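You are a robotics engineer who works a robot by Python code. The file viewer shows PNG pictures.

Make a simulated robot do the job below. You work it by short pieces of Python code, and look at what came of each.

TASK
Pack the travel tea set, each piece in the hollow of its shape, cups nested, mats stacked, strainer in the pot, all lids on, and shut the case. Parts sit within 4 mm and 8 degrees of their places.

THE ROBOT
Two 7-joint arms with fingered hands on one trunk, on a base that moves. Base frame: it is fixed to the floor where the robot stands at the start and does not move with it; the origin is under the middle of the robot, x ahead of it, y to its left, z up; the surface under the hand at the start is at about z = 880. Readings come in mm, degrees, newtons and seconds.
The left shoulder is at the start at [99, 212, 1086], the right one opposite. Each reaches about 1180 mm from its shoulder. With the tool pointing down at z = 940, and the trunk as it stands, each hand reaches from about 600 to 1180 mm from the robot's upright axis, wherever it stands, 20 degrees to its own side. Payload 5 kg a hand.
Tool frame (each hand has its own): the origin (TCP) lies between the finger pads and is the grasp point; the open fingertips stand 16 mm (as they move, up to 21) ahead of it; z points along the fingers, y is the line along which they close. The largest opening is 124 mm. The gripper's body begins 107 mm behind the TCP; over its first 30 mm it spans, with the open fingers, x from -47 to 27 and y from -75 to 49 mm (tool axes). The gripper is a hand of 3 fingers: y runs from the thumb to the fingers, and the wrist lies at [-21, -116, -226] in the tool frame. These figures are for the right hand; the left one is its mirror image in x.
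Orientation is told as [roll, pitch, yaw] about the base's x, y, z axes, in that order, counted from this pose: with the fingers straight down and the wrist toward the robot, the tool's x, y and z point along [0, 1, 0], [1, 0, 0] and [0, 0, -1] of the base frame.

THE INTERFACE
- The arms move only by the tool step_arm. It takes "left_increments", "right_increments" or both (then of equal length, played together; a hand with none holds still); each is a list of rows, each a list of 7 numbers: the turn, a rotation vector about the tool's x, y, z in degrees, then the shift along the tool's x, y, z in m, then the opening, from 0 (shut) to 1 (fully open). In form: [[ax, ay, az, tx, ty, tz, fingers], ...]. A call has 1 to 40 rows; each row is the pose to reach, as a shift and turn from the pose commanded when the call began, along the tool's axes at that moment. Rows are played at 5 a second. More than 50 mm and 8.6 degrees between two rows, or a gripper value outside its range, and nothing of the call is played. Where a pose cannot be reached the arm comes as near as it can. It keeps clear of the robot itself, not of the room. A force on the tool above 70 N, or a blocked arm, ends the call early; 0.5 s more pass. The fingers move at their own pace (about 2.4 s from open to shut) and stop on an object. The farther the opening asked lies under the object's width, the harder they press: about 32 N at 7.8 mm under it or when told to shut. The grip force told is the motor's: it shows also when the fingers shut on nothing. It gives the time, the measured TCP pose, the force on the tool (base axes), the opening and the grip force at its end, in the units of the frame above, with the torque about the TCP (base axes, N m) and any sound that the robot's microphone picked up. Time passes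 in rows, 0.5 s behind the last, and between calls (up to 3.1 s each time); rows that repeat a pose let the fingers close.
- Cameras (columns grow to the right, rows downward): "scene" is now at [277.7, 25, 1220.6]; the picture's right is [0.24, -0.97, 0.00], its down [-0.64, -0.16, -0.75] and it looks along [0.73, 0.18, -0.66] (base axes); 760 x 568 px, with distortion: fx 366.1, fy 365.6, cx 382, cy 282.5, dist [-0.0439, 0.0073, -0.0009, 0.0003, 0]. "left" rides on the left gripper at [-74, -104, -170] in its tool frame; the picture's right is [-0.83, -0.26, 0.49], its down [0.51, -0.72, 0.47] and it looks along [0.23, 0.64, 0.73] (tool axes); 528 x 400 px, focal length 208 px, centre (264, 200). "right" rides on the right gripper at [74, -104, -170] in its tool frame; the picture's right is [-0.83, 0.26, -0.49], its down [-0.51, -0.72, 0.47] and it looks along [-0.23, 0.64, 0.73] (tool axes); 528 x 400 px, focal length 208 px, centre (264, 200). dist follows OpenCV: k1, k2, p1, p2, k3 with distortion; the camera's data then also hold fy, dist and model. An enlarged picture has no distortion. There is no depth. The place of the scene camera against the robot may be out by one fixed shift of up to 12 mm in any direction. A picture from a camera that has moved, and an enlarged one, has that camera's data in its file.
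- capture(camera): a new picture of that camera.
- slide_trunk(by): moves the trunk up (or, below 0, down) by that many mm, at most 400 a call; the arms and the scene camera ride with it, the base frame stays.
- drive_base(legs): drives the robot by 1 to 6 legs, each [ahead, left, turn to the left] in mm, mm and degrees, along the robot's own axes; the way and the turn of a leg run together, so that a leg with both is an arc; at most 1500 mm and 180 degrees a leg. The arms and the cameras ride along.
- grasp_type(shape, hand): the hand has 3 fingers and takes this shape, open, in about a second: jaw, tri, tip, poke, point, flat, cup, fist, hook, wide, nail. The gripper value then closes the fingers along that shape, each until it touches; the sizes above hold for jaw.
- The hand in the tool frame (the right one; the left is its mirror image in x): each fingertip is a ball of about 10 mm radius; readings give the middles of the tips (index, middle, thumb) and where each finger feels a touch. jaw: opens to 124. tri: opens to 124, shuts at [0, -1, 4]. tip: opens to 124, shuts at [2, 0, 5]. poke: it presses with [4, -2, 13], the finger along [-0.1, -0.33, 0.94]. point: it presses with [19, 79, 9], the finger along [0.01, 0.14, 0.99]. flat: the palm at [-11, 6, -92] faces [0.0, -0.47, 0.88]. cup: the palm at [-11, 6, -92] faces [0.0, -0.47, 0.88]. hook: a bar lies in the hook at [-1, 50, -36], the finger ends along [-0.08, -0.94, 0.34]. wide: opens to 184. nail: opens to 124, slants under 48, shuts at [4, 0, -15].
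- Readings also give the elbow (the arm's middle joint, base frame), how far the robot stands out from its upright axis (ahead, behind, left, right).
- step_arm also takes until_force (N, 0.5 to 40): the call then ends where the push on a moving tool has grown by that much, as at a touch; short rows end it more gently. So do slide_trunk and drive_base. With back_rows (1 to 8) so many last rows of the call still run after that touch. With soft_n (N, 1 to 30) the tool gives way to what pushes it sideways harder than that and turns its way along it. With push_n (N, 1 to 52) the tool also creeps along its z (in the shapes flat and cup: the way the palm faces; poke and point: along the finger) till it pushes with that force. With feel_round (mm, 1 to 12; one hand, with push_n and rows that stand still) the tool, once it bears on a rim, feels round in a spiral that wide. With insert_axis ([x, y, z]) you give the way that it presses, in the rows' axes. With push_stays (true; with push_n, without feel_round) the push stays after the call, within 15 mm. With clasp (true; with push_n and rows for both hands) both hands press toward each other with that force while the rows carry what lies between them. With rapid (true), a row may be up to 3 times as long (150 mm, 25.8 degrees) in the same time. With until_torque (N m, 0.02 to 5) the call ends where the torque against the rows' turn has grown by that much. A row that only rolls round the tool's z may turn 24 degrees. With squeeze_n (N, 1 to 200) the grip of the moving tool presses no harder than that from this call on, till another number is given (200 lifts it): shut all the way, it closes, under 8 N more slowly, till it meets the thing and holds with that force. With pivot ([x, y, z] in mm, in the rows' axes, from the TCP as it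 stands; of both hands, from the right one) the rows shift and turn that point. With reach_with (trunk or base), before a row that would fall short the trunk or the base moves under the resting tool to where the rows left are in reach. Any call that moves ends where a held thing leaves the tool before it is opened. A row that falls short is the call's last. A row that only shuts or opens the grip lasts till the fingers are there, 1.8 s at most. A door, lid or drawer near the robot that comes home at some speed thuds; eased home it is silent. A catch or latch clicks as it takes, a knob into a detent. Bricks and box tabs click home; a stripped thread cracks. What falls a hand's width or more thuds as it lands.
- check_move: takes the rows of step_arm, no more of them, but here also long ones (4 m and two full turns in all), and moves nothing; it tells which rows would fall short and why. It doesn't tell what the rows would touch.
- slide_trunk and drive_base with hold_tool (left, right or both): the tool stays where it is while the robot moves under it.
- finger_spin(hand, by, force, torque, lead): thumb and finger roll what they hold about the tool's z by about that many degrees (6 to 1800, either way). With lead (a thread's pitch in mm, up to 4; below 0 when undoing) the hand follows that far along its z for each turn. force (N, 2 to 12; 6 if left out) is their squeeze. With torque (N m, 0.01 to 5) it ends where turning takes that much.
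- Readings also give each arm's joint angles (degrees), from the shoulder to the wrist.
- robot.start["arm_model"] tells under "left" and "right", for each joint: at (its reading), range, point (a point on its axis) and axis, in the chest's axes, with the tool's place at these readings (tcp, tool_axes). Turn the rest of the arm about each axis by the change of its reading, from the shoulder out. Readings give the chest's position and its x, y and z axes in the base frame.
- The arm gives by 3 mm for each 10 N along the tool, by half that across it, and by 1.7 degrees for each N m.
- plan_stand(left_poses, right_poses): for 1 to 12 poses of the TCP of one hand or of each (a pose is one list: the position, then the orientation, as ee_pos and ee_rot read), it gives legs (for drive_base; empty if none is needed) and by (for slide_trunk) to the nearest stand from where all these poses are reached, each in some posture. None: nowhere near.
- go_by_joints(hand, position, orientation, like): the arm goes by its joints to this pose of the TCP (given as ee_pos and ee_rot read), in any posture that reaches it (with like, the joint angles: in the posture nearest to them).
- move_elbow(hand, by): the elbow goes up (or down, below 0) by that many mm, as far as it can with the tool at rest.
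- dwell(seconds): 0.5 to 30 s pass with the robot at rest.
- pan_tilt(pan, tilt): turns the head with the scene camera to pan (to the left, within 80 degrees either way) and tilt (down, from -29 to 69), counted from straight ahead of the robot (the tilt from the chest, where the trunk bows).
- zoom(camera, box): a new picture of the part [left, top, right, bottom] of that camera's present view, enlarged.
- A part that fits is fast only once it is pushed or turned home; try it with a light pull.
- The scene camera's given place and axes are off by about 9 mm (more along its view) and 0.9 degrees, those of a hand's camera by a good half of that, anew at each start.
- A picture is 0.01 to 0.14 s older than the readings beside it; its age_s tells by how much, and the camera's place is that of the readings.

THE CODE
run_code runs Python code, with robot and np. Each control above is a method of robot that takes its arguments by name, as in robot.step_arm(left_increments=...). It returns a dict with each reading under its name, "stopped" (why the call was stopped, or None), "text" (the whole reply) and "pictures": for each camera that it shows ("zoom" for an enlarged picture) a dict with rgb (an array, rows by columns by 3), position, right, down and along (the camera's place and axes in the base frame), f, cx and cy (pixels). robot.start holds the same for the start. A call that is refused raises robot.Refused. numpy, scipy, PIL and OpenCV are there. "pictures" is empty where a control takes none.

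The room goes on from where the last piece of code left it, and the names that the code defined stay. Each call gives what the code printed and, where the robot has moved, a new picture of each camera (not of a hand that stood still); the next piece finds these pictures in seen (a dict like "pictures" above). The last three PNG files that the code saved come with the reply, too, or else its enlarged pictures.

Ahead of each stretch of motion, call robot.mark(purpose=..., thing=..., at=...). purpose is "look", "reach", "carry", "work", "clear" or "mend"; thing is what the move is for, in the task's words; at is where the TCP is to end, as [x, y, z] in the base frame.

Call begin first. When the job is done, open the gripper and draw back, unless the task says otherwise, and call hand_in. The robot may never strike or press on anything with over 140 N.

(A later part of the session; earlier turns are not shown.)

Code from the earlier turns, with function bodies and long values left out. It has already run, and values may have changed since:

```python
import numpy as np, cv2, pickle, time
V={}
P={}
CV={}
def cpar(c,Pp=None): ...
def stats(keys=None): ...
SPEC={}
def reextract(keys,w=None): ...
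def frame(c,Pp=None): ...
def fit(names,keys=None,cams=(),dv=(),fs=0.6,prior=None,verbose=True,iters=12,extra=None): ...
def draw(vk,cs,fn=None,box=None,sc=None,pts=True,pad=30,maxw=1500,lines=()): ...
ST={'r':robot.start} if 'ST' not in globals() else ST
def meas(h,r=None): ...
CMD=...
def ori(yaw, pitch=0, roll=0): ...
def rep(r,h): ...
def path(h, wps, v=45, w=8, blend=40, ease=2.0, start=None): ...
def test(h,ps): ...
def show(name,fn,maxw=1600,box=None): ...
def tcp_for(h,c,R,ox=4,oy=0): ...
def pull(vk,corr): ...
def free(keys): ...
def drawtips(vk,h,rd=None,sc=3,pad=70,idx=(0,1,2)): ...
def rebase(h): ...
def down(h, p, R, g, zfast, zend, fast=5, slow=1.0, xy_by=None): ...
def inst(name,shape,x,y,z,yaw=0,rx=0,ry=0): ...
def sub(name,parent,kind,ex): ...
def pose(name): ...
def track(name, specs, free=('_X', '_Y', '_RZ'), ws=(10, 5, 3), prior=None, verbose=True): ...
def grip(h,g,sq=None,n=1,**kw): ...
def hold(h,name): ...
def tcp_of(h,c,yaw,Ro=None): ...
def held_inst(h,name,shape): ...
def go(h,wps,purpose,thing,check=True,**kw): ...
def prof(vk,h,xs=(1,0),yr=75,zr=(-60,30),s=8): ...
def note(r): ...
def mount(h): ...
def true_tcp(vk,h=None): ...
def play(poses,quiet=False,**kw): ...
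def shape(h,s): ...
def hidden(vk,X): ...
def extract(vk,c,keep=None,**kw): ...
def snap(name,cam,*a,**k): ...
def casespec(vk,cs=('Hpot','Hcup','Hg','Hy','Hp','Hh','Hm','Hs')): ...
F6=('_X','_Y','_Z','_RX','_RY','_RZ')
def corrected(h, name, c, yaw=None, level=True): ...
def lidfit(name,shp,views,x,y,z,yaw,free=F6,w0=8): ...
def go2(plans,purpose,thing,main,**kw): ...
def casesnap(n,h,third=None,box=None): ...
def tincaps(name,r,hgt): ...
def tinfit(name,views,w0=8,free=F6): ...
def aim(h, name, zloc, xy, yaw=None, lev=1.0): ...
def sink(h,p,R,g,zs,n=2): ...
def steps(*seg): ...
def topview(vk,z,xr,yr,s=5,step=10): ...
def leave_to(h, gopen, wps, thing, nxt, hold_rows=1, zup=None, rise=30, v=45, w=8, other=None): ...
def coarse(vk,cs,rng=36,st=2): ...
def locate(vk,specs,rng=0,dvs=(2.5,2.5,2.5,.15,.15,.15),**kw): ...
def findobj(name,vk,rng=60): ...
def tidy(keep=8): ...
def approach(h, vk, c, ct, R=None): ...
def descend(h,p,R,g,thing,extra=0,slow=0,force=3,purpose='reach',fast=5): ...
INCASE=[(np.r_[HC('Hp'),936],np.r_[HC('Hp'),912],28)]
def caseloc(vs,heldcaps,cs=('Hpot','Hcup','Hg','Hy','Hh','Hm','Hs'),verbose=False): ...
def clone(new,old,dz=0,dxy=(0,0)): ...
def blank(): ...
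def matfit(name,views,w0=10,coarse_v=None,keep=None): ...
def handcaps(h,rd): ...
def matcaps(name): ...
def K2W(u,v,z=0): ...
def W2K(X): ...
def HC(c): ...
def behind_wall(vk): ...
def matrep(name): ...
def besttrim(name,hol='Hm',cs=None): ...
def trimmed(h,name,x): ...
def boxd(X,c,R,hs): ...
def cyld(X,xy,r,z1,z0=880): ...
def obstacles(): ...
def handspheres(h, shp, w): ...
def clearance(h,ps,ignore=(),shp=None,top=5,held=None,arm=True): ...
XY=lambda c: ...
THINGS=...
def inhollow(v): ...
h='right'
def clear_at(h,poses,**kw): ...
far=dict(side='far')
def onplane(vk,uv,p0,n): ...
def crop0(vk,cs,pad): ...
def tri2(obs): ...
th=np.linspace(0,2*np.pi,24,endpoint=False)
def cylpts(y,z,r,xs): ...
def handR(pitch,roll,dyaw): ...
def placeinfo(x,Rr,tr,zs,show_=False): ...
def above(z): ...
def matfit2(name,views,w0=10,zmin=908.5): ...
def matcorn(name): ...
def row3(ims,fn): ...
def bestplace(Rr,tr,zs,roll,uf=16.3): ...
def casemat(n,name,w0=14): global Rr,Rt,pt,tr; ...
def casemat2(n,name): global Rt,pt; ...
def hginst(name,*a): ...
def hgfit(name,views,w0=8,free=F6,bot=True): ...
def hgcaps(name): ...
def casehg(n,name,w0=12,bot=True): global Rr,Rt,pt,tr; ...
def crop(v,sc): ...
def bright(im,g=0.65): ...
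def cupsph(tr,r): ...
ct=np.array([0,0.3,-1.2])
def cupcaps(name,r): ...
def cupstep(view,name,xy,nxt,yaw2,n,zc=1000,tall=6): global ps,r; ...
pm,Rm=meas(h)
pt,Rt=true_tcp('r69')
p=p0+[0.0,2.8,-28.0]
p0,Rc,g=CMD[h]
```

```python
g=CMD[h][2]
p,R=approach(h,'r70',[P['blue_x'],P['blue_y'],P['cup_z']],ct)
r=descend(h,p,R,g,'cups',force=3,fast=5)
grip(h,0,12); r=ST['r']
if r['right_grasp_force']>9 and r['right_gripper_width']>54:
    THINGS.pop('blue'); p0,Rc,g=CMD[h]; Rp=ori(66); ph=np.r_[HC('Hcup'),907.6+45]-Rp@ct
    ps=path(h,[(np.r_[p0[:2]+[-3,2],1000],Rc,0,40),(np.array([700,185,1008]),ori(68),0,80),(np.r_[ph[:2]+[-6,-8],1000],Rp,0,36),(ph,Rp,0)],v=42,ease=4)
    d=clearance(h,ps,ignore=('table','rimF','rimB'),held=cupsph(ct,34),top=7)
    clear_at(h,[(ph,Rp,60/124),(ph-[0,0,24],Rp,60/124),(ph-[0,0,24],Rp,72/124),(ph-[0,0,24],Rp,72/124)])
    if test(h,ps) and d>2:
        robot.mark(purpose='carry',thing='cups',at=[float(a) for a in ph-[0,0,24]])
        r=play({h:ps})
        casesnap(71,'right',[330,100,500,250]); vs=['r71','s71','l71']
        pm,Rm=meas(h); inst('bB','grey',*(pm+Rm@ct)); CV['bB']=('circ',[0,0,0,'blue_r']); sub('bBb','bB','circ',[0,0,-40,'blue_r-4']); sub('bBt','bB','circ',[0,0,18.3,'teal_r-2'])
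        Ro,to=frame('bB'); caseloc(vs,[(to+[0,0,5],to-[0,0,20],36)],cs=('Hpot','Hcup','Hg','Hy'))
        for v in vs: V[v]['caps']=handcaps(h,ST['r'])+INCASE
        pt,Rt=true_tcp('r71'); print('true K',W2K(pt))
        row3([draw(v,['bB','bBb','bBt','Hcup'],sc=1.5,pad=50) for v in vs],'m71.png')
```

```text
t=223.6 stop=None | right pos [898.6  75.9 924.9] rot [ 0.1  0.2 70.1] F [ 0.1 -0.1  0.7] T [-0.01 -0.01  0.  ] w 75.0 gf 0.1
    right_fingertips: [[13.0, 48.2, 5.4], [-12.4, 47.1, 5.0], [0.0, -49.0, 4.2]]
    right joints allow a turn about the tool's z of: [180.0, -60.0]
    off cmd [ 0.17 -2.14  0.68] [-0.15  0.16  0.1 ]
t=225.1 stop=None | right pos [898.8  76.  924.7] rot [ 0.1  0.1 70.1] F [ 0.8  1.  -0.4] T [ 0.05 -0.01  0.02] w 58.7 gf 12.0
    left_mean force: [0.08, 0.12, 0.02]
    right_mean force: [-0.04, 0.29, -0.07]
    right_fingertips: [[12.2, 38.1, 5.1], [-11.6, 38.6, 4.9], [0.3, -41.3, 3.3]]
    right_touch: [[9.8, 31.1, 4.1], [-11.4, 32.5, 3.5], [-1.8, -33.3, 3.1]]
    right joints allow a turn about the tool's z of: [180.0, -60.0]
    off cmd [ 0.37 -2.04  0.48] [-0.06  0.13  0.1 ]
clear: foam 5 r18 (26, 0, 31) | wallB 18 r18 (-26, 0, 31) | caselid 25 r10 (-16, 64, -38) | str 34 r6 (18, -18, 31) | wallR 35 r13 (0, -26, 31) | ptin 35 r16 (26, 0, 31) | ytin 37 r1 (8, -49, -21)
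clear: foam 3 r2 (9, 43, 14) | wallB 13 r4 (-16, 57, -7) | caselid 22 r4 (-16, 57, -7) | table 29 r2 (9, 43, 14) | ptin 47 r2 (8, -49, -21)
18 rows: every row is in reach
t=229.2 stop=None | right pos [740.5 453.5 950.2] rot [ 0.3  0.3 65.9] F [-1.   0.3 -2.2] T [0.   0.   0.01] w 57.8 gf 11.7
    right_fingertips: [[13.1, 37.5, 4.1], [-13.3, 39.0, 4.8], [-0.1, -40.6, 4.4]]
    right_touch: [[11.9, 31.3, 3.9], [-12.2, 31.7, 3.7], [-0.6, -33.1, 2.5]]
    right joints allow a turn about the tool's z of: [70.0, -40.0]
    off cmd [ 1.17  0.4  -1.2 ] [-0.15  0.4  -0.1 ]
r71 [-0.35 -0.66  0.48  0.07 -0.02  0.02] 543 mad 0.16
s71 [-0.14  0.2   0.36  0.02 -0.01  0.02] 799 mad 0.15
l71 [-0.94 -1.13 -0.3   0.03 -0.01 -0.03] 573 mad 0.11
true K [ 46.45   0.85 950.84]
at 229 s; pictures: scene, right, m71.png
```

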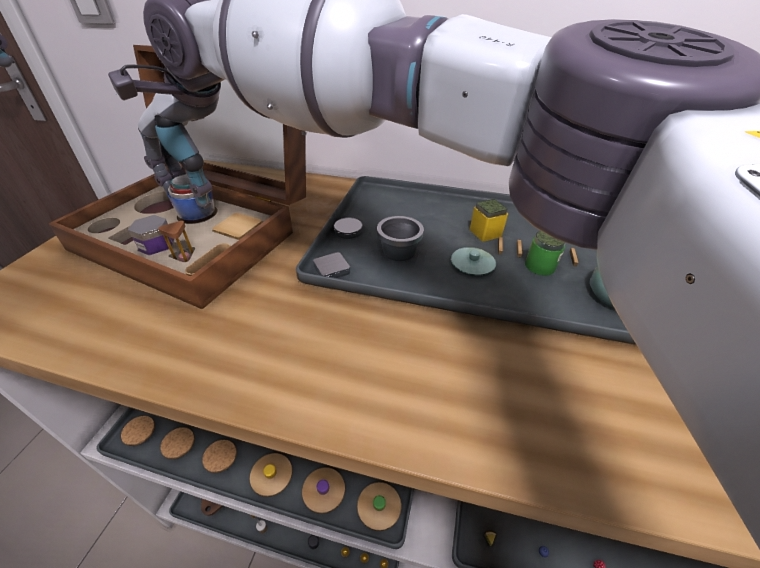

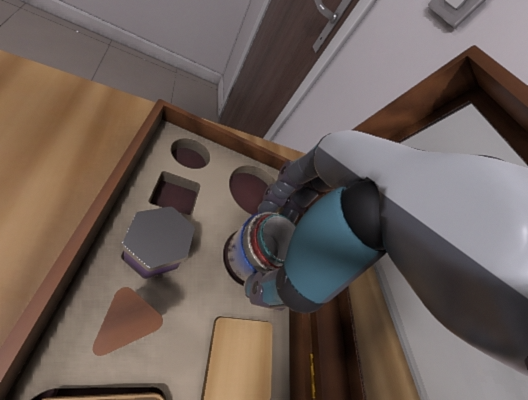

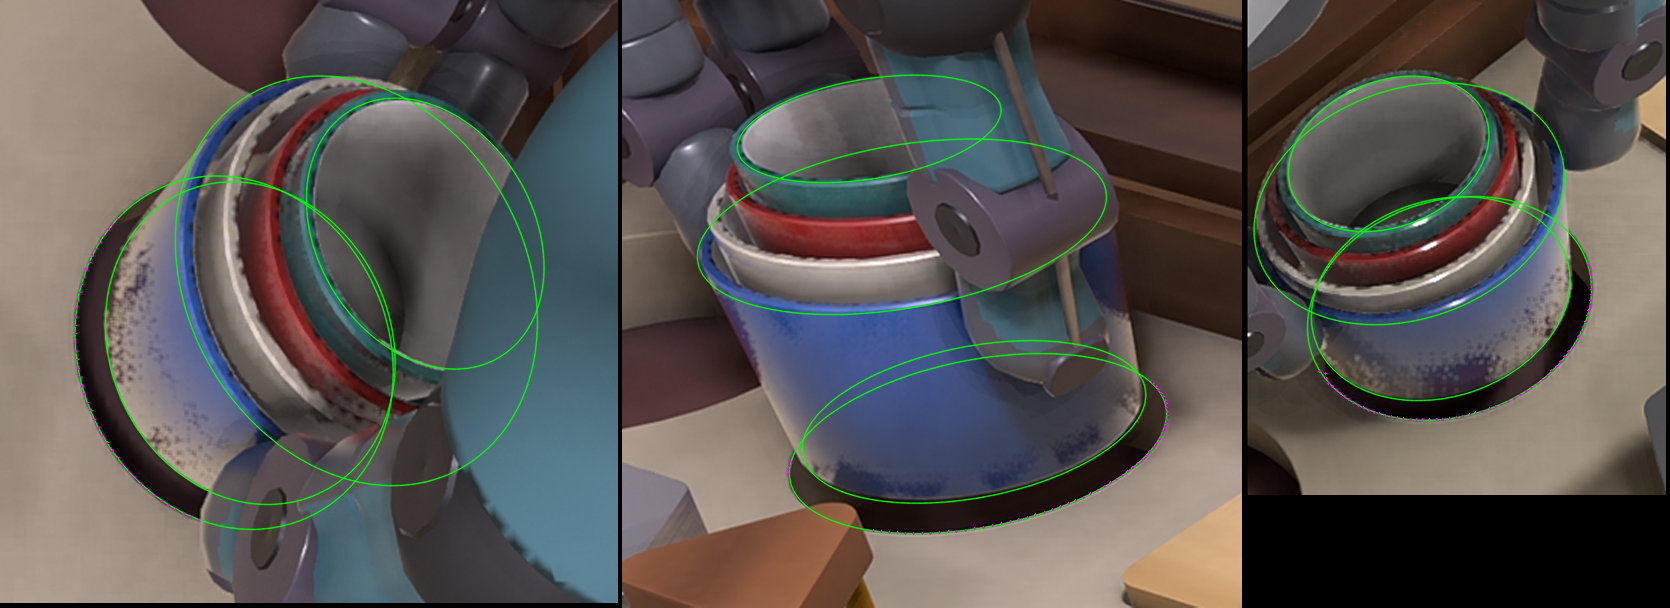

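```python
track('bB',{(v,'bBb'):dict(side='near') for v in vs},free=F6[:3],ws=(4,3)); e=W2K(frame('bB')[1]); print(e)
p0,Rc,g=CMD[h]; dxy=HC('Hcup')-frame('bB')[1][:2]; D=e[2]-928.6
p=p0+np.r_[dxy,-D]
r=descend(h,p,Rc,0,'cups',extra=3,slow=2,force=4.5,purpose='carry',fast=4)
casesnap(72,'right',[330,100,500,250]); vs=['r72','s72','l72']
inst('bC','teal',*HC('Hcup'),946.9); Ro,to=frame('bC'); caseloc(vs,[(to-[0,0,13],to-[0,0,38],36)],cs=('Hpot','Hg','Hy'))
for v in vs: V[v]['caps']=handcaps(h,ST['r'])+INCASE
track('bC',{(v,'bC'):dict(pol=-1) for v in vs},free=F6[:3],ws=(5,3,2)); print(W2K(frame('bC')[1]))
row3([draw(v,['bC','Hcup'],sc=1.5,pad=50) for v in vs],'m72.png')
```

```text
bB [740.22 453.68 952.11   0.     0.     0.  ] sd {'_X': 0.07, '_Y': 0.07, '_Z': 0.1} ('r71', 'bBb') 34 med 0.01 mad 0.16 | ('s71', 'bBb') 54 med -0.15 mad 0.67 | ('l71', 'bBb') 53 med 0.10 mad 0.43 | 
[ 46.75   0.47 952.11]
t=232.2 stop=None | right pos [736.9 451.9 926.5] rot [ 0.2  0.2 65.9] F [1.3 0.9 0.5] T [ 0.01 -0.03  0.02] w 58.1 gf 11.9
    right_fingertips: [[13.1, 37.5, 4.1], [-13.3, 39.0, 4.8], [-0.1, -40.6, 4.4]]
    right_touch: [[10.9, 30.6, 3.8], [-12.0, 32.1, 3.9], [-0.8, -32.1, 3.8]]
    right joints allow a turn about the tool's z of: [70.0, -40.0]
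    off cmd [-1.65 -0.89  1.61] [-0.1   0.26 -0.1 ]
r72 [-0.9  -0.47 -0.52  0.07  0.03  0.1 ] 497 mad 0.17
s72 [-0.06  0.1  -0.08  0.02  0.01 -0.  ] 695 mad 0.15
l72 [-0.93 -1.21 -0.26  0.02 -0.01 -0.03] 503 mad 0.10
bC [739.63 452.4  945.93   0.     0.     0.  ] sd {'_X': 0.07, '_Y': 0.06, '_Z': 0.07} ('r72', 'bC') 51 med 0.06 mad 0.13 | ('s72', 'bC') 37 med -0.06 mad 0.18 | ('l72', 'bC') 84 med 0.14 mad 0.18 | 
[ 46.43  -0.9  945.93]
at 232 s; pictures: scene, right, m72.png
```

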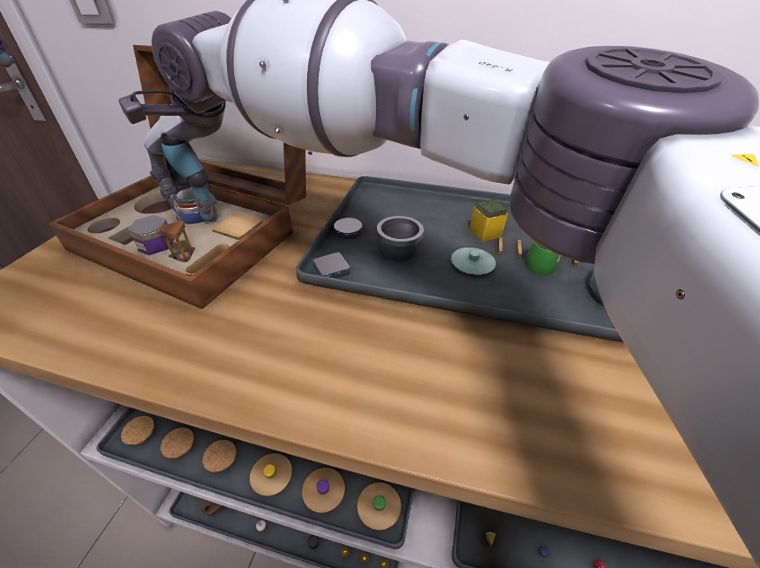

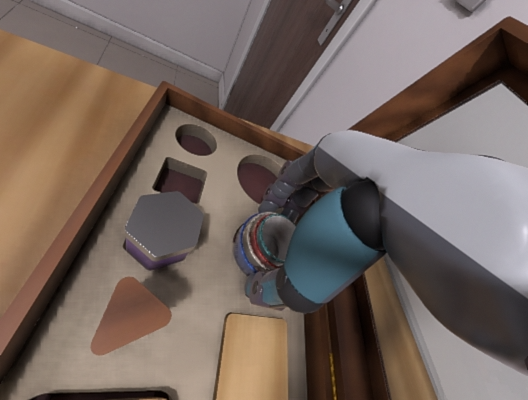

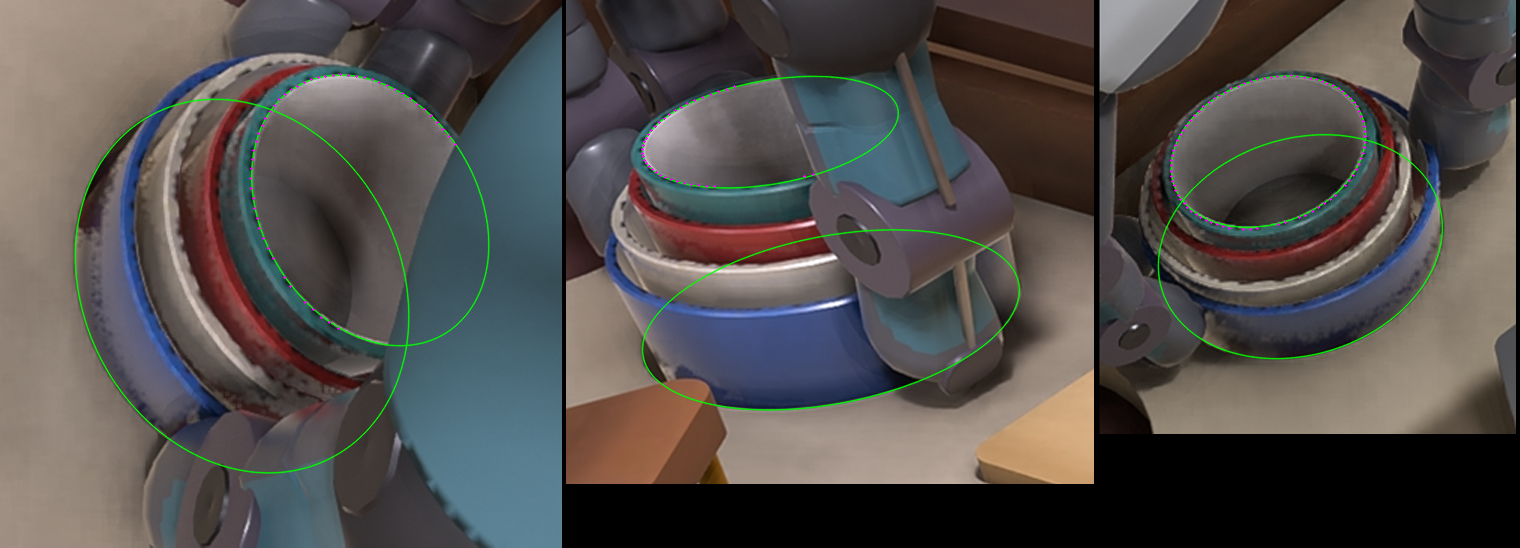

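```python
print(CV['plid'],cpar('plid'),CV['poti'],cpar('poti'),cpar('str'),cpar('stri'))
cx,cy=cpar('plid')[:2]
CV['kt']=('circ',[cx,cy,905.0,7.5]); CV['kb']=('circ',[cx,cy,893.0,7.5]); CV['pb']=('circ',[cx,cy,886.1,34.0])
snap('r73','right',[20,20,400,400],4) if False else None
ims=[bright(draw(v,['plid','kt','kb'],sc=s,pad=15,pts=False),0.8) for v,s in (('s33',4),('s65',4),('r33',1.6),('r67',3))]
row3(ims[:2],'o1.png'); row3(ims[2:],'o2.png')
```

```text
('circ', ['plid_x', 'plid_y', 'plid_z', 'plid_r']) [752.7756625686915, -16.436205580548773, 890.9727497580112, 34.018289297271174] ('circ', ['pot_x', 'pot_y', 'pot_z', 'poti_r']) [729.2740817791107, -220.1247170212905, 935.8189833028573, 33.91278348987151] [750.1924818602481, 100.18615303212442, 930.9927937471264, 35.508228797315184] [750.1924818602481, 100.18615303212442, 930.9927937471264, 29.05362314598679]
at 232 s; pictures: o1.png, o2.png
```

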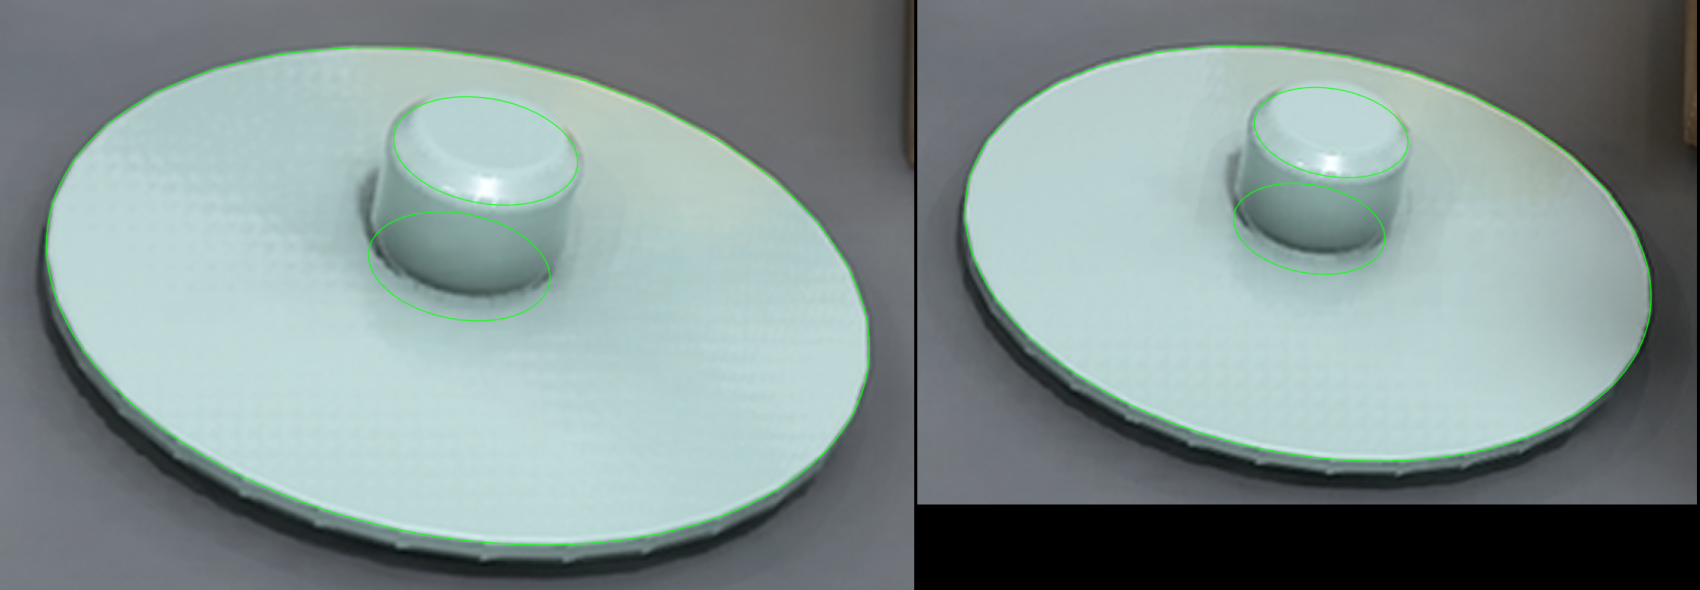

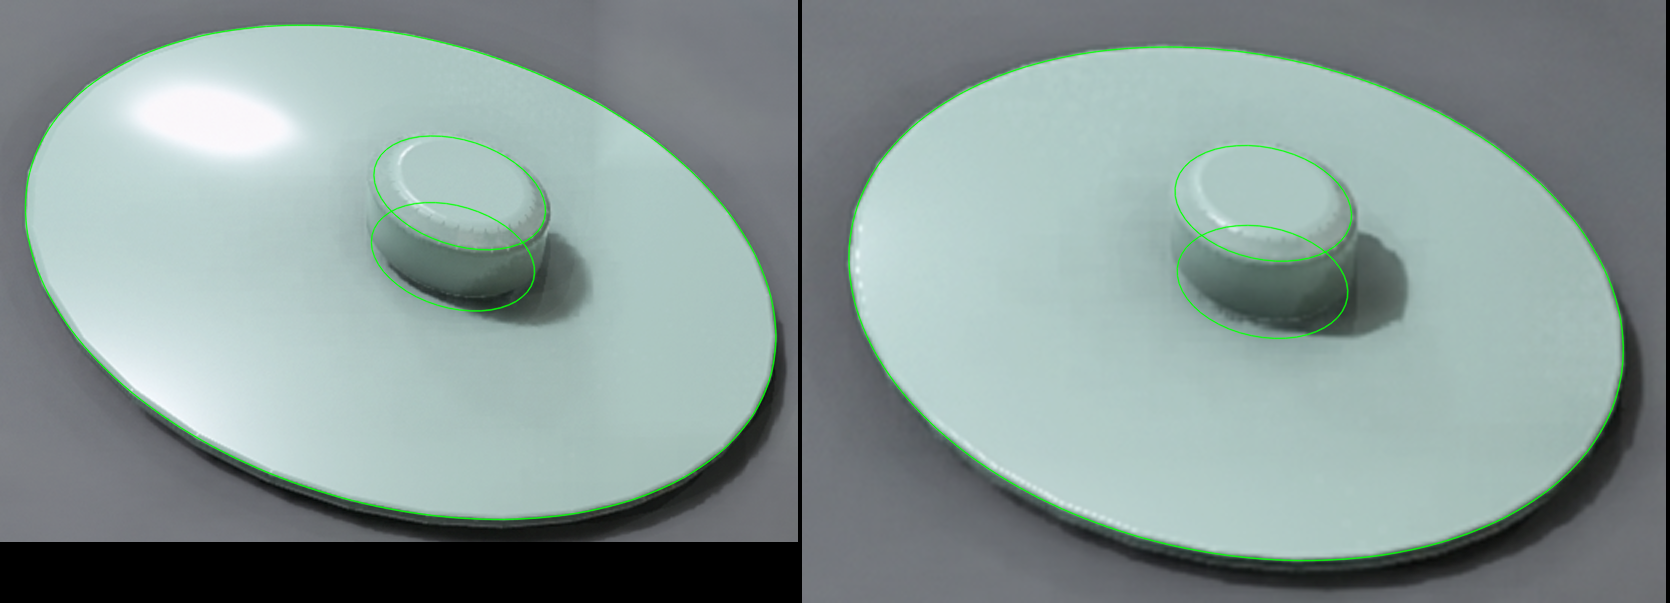

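```python
THINGS['cups']=(HC('Hcup'),34,946); INCASE.append((K2W(46,0,925),K2W(46,0,910),36))
cts=np.array([0,0.2,0.8])   # strainer's top centre in the tool frame
Rg=ori(66); pg=np.array([P['str_x'],P['str_y'],931.0])-Rg@cts; gs=80/124
p0,Rc,g0=CMD[h]; go_=72/124
ps=[(p0,Rc,go_)]+[(p0+[0,0,z],Rc,go_) for z in (5,15)]
ps+=path(h,[(p0+[-6,-6,65],Rc,gs,25),(np.array([690,230,1000]),Rg,gs,70),(np.r_[pg[:2]+[-8,14],990],Rg,gs,25),(pg+[0,0,26],Rg,gs)],v=45,w=8,ease=1.5,start=ps[-1])
d=clear_at(h,ps[3:],ignore=('table','foam'),top=6)
if test(h,ps) and d>5:
    robot.mark(purpose='reach',thing='strainer',at=[float(a) for a in pg])
    r=play({h:ps})
    snap('r73','right',[20,20,400,400],4); snap('s73','scene',[300,160,700,330],4)
    locate('r73',{'str':{},'stri':{},'rl1':far,'plid':{},'slid':far},rng=16)
    locate('s73',{'str':far,'stri':far,'rl1':far,'plid':{},'slid':far,'gtin':far},dvs=(1,1,1,.05,.05,.05))
    pt,Rt=true_tcp('r73'); print('true',pt,'cmd',CMD[h][0])
    draw('r73',['str','stri'],'o1.png',pad=100,maxw=900); show('s73','o2.png')
```

```text
clear: cups 5 r1 (9, 50, 5) | str 17 r11 (9, 50, 5) | wallB 23 r1 (-16, 50, 5) | caselid 28 r1 (-16, 59, -7) | wallR 48 r4 (0, -55, 14) | hg 49 r1 (8, -56, -21)
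14 rows: every row is in reach
at 232 s; pictures: scene
```

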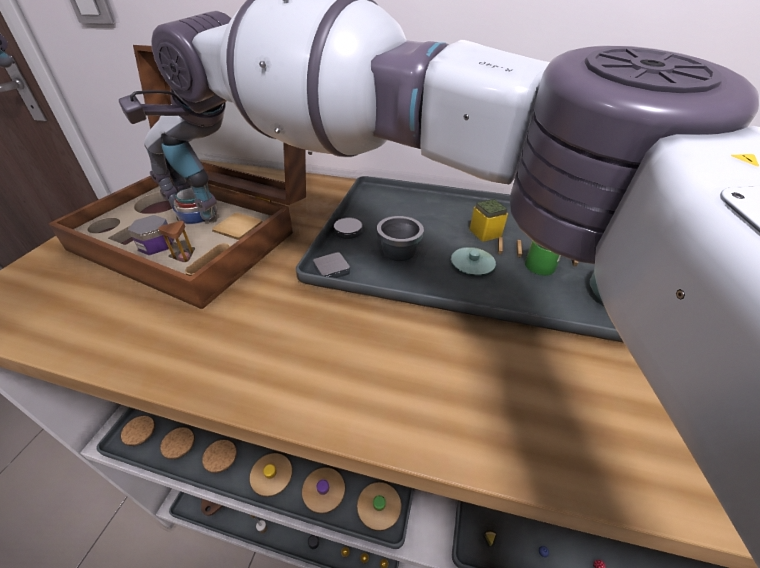

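```python
robot.mark(purpose='reach',thing='strainer',at=[float(a) for a in pg])
r=play({h:ps})
snap('r73','right',[20,20,400,400],4); snap('s73','scene',[300,160,700,330],4)
locate('r73',{'str':{},'stri':{},'rl1':far,'plid':{},'slid':far},rng=16)
locate('s73',{'str':far,'stri':far,'rl1':far,'plid':{},'slid':far,'gtin':far},dvs=(1,1,1,.05,.05,.05))
pt,Rt=true_tcp('r73'); print('true',pt,'cmd',CMD[h][0])
draw('r73',['str','stri'],'o1.png',pad=100,maxw=900); show('s73','o2.png')
```

```text
t=236.3 stop=None | right pos [750.5  99.4 956.6] rot [ 0.3  0.2 65.9] F [-0.3 -0.3 -1. ] T [-0.02  0.02 -0.01] w 78.9 gf 0.1
    right_fingertips: [[11.6, 48.4, 4.5], [-12.5, 49.4, 4.9], [-0.4, -50.1, 3.7]]
    right joints allow a turn about the tool's z of: [190.0, -160.0]
    off cmd [ 0.39 -0.6  -1.2 ] [-0.06  0.36 -0.1 ]
dv r73 [ 0.48 -0.46 -0.1   0.07 -0.03 -0.07] ('r73', 'str') 94 med -0.08 mad 0.13 | ('r73', 'stri') 97 med -0.01 mad 0.14 | ('r73', 'rl1') 21 med 0.03 mad 0.10 | ('r73', 'plid') 84 med -0.16 mad 0.22 | ('r73', 'slid') 56 med -0.01 mad 0.06 | 
dv s73 [ 0.09  0.06  0.06  0.01 -0.01 -0.01] ('s73', 'str') 66 med 0.04 mad 0.08 | ('s73', 'stri') 57 med -0.09 mad 0.10 | ('s73', 'rl1') 46 med -0.05 mad 0.05 | ('s73', 'plid') 142 med 0.04 mad 0.10 | ('s73', 'slid') 55 med 0.10 mad 0.11 | ('s73', 'gtin') 41 med -0.03 mad 0.51 | 
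true [750.41  99.49 956.8 ] cmd [750.11 100.   957.8 ]
o2.png scale 0.9726443768996961
at 236 s; pictures: scene, right, o1.png, o2.png
```

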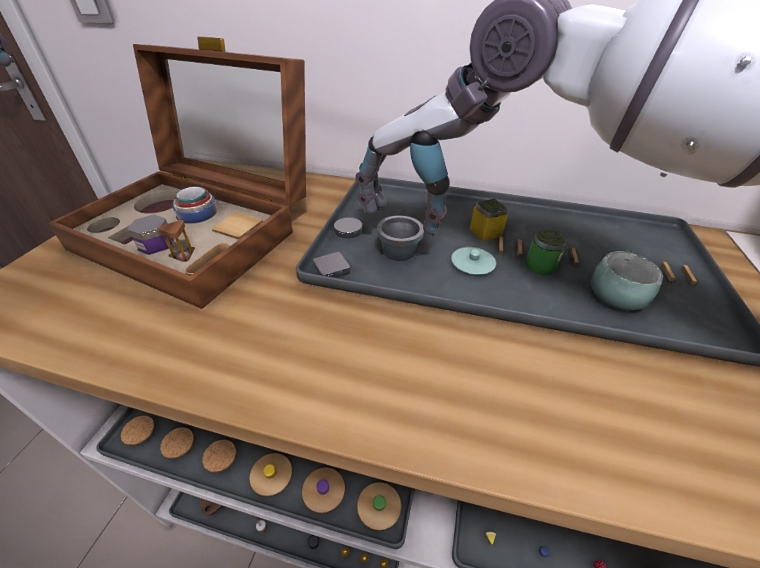

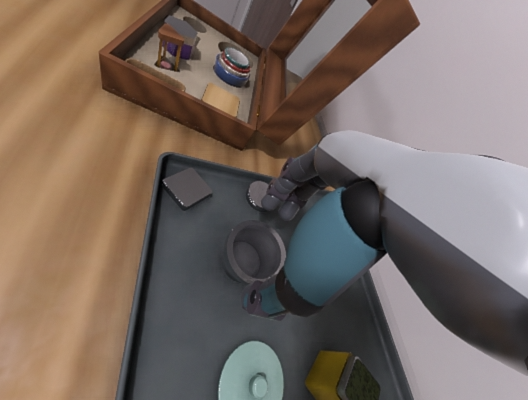

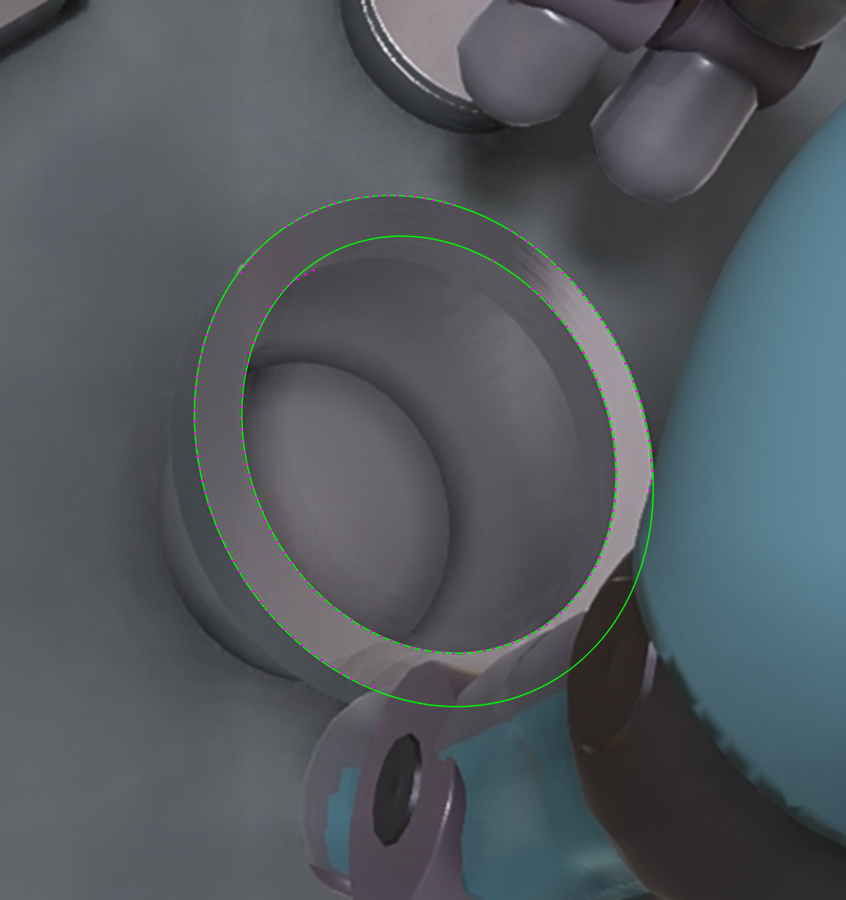

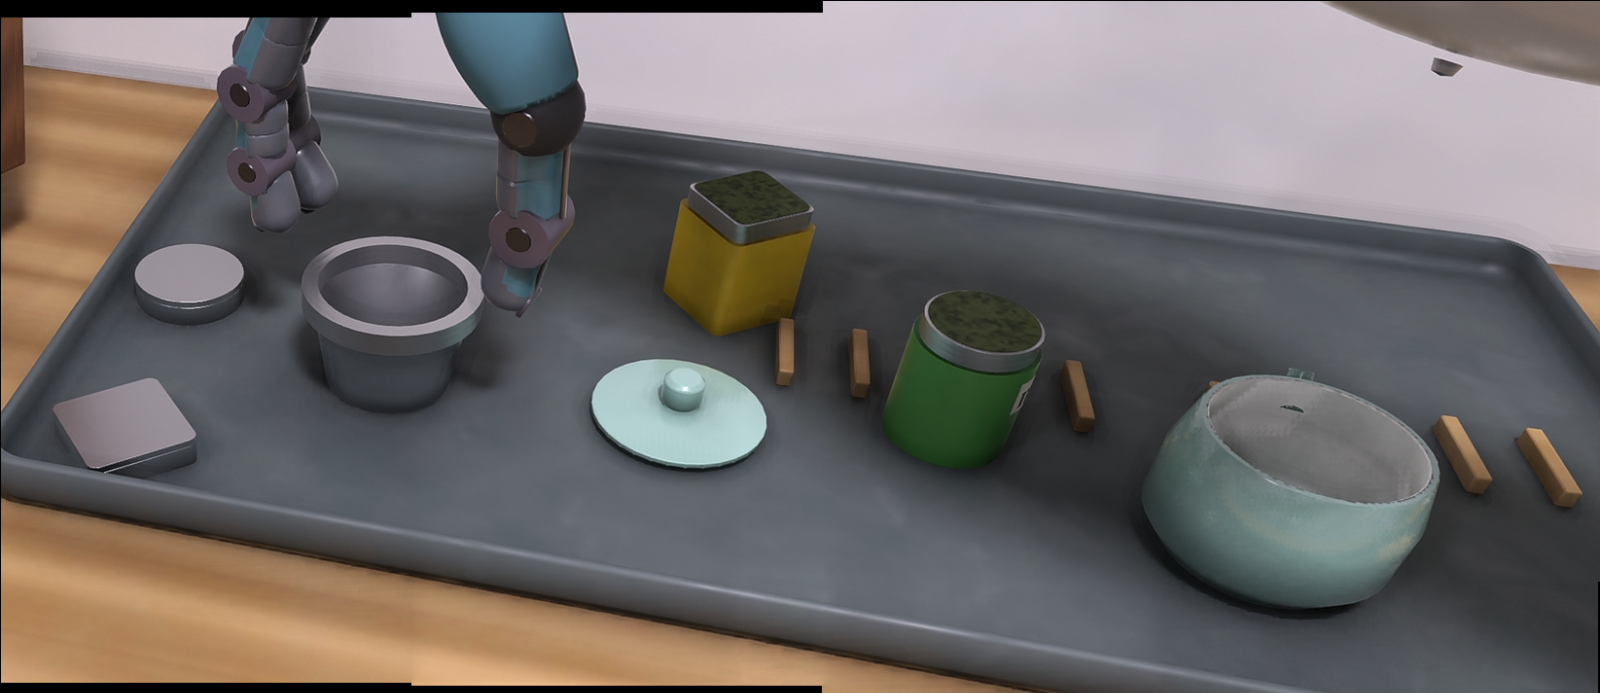

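```python
p,R=approach(h,'r73',[P['str_x'],P['str_y'],931.0],[0,0.0,0.3])
r=descend(h,p,R,gs,'strainer',force=3,fast=6)
if not r['stopped']:
    grip(h,0,8); r=ST['r']
    if r['right_grasp_force']>6 and r['right_gripper_width']>58:
        THINGS.pop('str'); p0,Rc,g=CMD[h]; Rp=ori(66); ph=np.array([P['pot_x'],P['pot_y'],986.5])-Rp@cts
        ps=path(h,[(np.r_[p0[:2]+[0,-3],1008],Rc,0,42),(np.r_[ph[:2]+[0,6],1010],Rp,0,20),(ph,Rp,0)],v=42,ease=3)
        d=clearance(h,ps,ignore=('table','rimF','rimB'),held=[[17*np.cos(a),17*np.sin(a),38,8] for a in th[::3]]+[[27*np.cos(a),27*np.sin(a),5,8] for a in th[::3]])
        if test(h,ps) and d>2:
            robot.mark(purpose='carry',thing='strainer',at=[float(a) for a in ph-[0,0,41]])
            r=play({h:ps})
snap('r74','right',[20,20,400,400],4); snap('s74','scene',[440,150,740,340],5)
pm,Rm=meas(h); inst('sB','str',*(pm+Rm@cts)); sub('sBi','sB','circ',[0,0,0,29.05]); sub('sBb','sB','circ',[0,0,-45,25.0]); sub('sBf','sB','circ',[0,0,-9,35.5])
locate('s74',{'plid':{},'ytin':far,'gtin':far},dvs=(1,1,1,.05,.05,.05))
locate('r74',{'plid':{},'gtin':far,'slid':far,'rl1':far},rng=16)
pt,Rt=true_tcp('r74'); print('true',pt,'cmd',CMD[h][0])
track('sB',{(v,c):{} for v in ('r74','s74') for c in ('sB','sBi')},free=F6[:5],ws=(8,4,3))
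CV['poto']=('circ',['pot_x','pot_y','pot_z',36.0])
row3([draw(v,['sB','sBi','sBb','sBf','poti','poto'],sc=2,pad=40,pts=False) for v in ('r74','s74')],'m74.png')
```

```text
t=237.9 stop=None | right pos [751.6 100.5 932.8] rot [ 0.2  0.3 65.9] F [-0.4 -0.2  0.3] T [ 0.01 -0.06 -0.01] w 78.9 gf 0.1
    right_fingertips: [[11.6, 48.4, 4.5], [-12.5, 49.4, 4.9], [-0.4, -50.1, 3.7]]
    right joints allow a turn about the tool's z of: [190.0, -160.0]
    off cmd [ 1.71 -0.2   0.5 ] [-0.19  0.3  -0.1 ]
t=239.4 stop=None | right pos [751.6 100.5 932.8] rot [ 0.2  0.3 65.9] F [0.4 0.7 0.1] T [ 0.03 -0.01 -0.02] w 62.4 gf 7.9
    left_mean force: [0.29, -0.01, 0.05]
    right_mean force: [0.07, -0.02, 0.11]
    right_fingertips: [[12.0, 40.5, 5.1], [-12.7, 40.9, 4.1], [-0.1, -43.2, 4.6]]
    right_touch: [[9.2, 34.6, 5.2], [-11.7, 33.5, 5.1], [-0.9, -34.1, 3.6]]
    right joints allow a turn about the tool's z of: [190.0, -160.0]
    off cmd [ 1.71 -0.2   0.5 ] [-0.19  0.3  -0.1 ]
clear: pot 5 r13 (17, 0, 38) | gtin 25 r8 (-17, 0, 38) | rlid 39 r1 (9, 44, 14) | plid 57 r6 (-12, -12, 38) | slid 59 r1 (19, 19, 5)
13 rows: every row is in reach
t=242.4 stop=None | right pos [ 730.9 -219.3  988.8] rot [ 0.2  0.2 65.9] F [-0.1  0.  -0.7] T [-0.01 -0.01  0.02] w 61.7 gf 7.6
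    right_fingertips: [[12.7, 41.5, 5.0], [-12.7, 40.9, 4.1], [-0.1, -43.2, 4.6]]
    right_touch: [[10.0, 33.8, 4.7], [-10.9, 34.8, 4.5], [-1.9, -34.2, 3.8]]
    right joints allow a turn about the tool's z of: [200.0, -150.0]
    off cmd [1.71 1.01 1.5 ] [-0.1   0.26 -0.1 ]
dv s74 [ 0.08  0.04 -0.03  0.   -0.    0.03] ('s74', 'plid') 142 med 0.03 mad 0.12 | ('s74', 'ytin') 48 med -0.09 mad 0.69 | ('s74', 'gtin') 41 med 0.04 mad 0.47 | 
dv r74 [ 0.37 -1.27 -0.02  0.05 -0.02  0.02] ('r74', 'plid') 142 med 0.17 mad 0.20 | ('r74', 'gtin') 17 med 0.01 mad 0.18 | ('r74', 'slid') 40 med 0.06 mad 0.14 | ('r74', 'rl1') 44 med -0.02 mad 0.10 | 
true [ 731.42 -220.03  988.84] cmd [ 729.19 -220.31  987.3 ]
sB [ 730.81 -219.98  987.22    0.12    0.46    0.  ] sd {'_X': 0.06, '_Y': 0.05, '_Z': 0.05, '_RX': 0.1, '_RY': 0.09} ('r74', 'sB') 49 med -0.34 mad 0.42 | ('r74', 'sBi') 48 med 0.25 mad 0.26 | ('s74', 'sB') 116 med 0.07 mad 0.24 | ('s74', 'sBi') 121 med -0.02 mad 0.34 |
at 242 s; pictures: scene, right, m74.png
```

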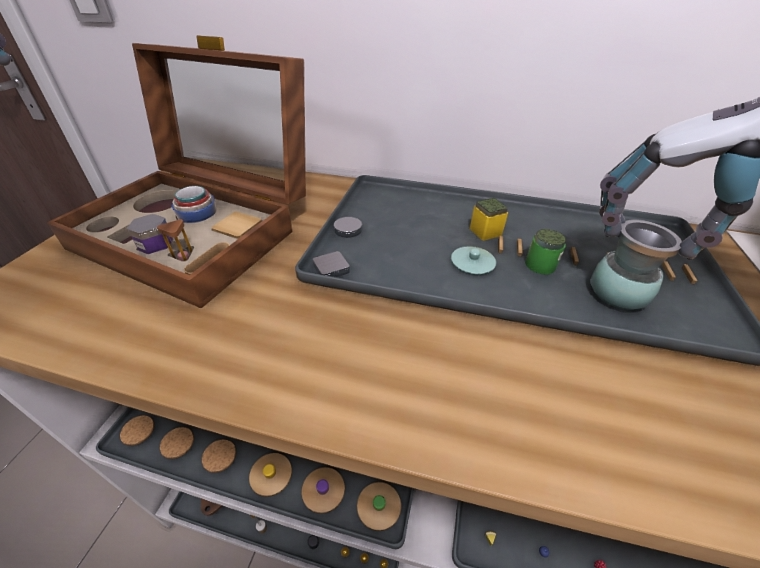

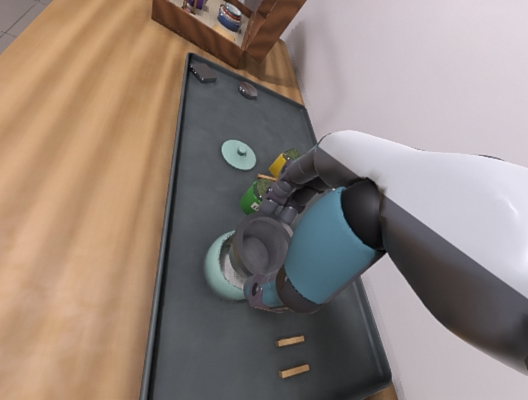

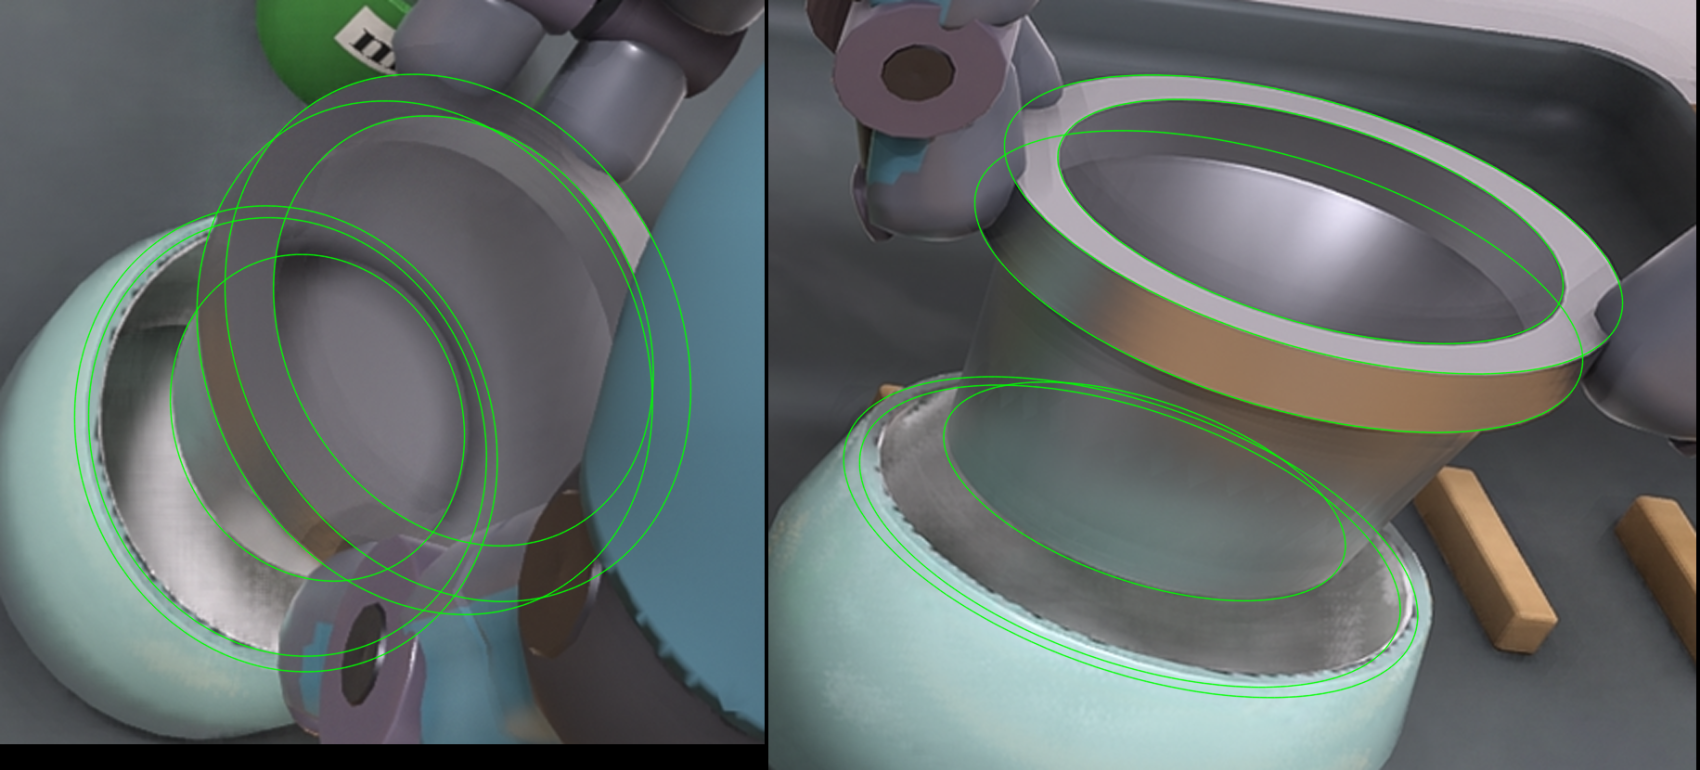

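```python
inst('pA','pot',P['pot_x']+1.5,P['pot_y']-2,936.5); P['pA_r']=33.3; CV['pA']=('circ',[0,0,0,'pA_r'])
Ro,to=frame('sB'); sc_=[(to+Ro@[a,b,-z],to+Ro@[a,b,-z-1],9) for z,rr in ((5,27),(20,20),(37,17.5)) for a,b in rr*np.c_[np.cos(th),np.sin(th)]]
for v in ('r74','s74'): V[v]['caps']=handcaps(h,ST['r'])+sc_
sp={(v,'pA'):dict(pol=-1) for v in ('s73','s41','r41','s65','r65','r66','s66')}; sp.update({(v,'pA'):dict(side='near') for v in ('r74','s74')})
SPEC.update(sp)
for w in (10,5,3):
    reextract(sp,w); fit(['pA_X','pA_Y','pA_Z','pA_r'],sp,verbose=(w==3))
stats(sp)
row3([draw(v,['pA'],sc=s,pad=60) for v,s in (('s73',2),('r41',1),('r66',1.2))],'o1.png'); row3([draw(v,['pA','sBb'],sc=2,pad=40) for v in ('r74','s74')],'o2.png')
```

```text
pA_X=729.10(0.06)  pA_Y=-221.11(0.03)  pA_Z=938.15(0.06)  pA_r=33.41(0.03)
('s73', 'pA') 79 med -0.05 mad 0.19 | ('s41', 'pA') 114 med -0.07 mad 0.23 | ('r41', 'pA') 140 med -0.15 mad 0.27 | ('s65', 'pA') 73 med 0.27 mad 0.37 | ('r65', 'pA') 91 med -0.27 mad 0.91 | ('r66', 'pA') 64 med 0.49 mad 1.82 | ('s66', 'pA') 41 med 0.06 mad 0.25 | ('r74', 'pA') 42 med -1.13 mad 1.23 | ('s74', 'pA') 61 med 0.66 mad 1.11 |
at 242 s; pictures: o1.png, o2.png
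```

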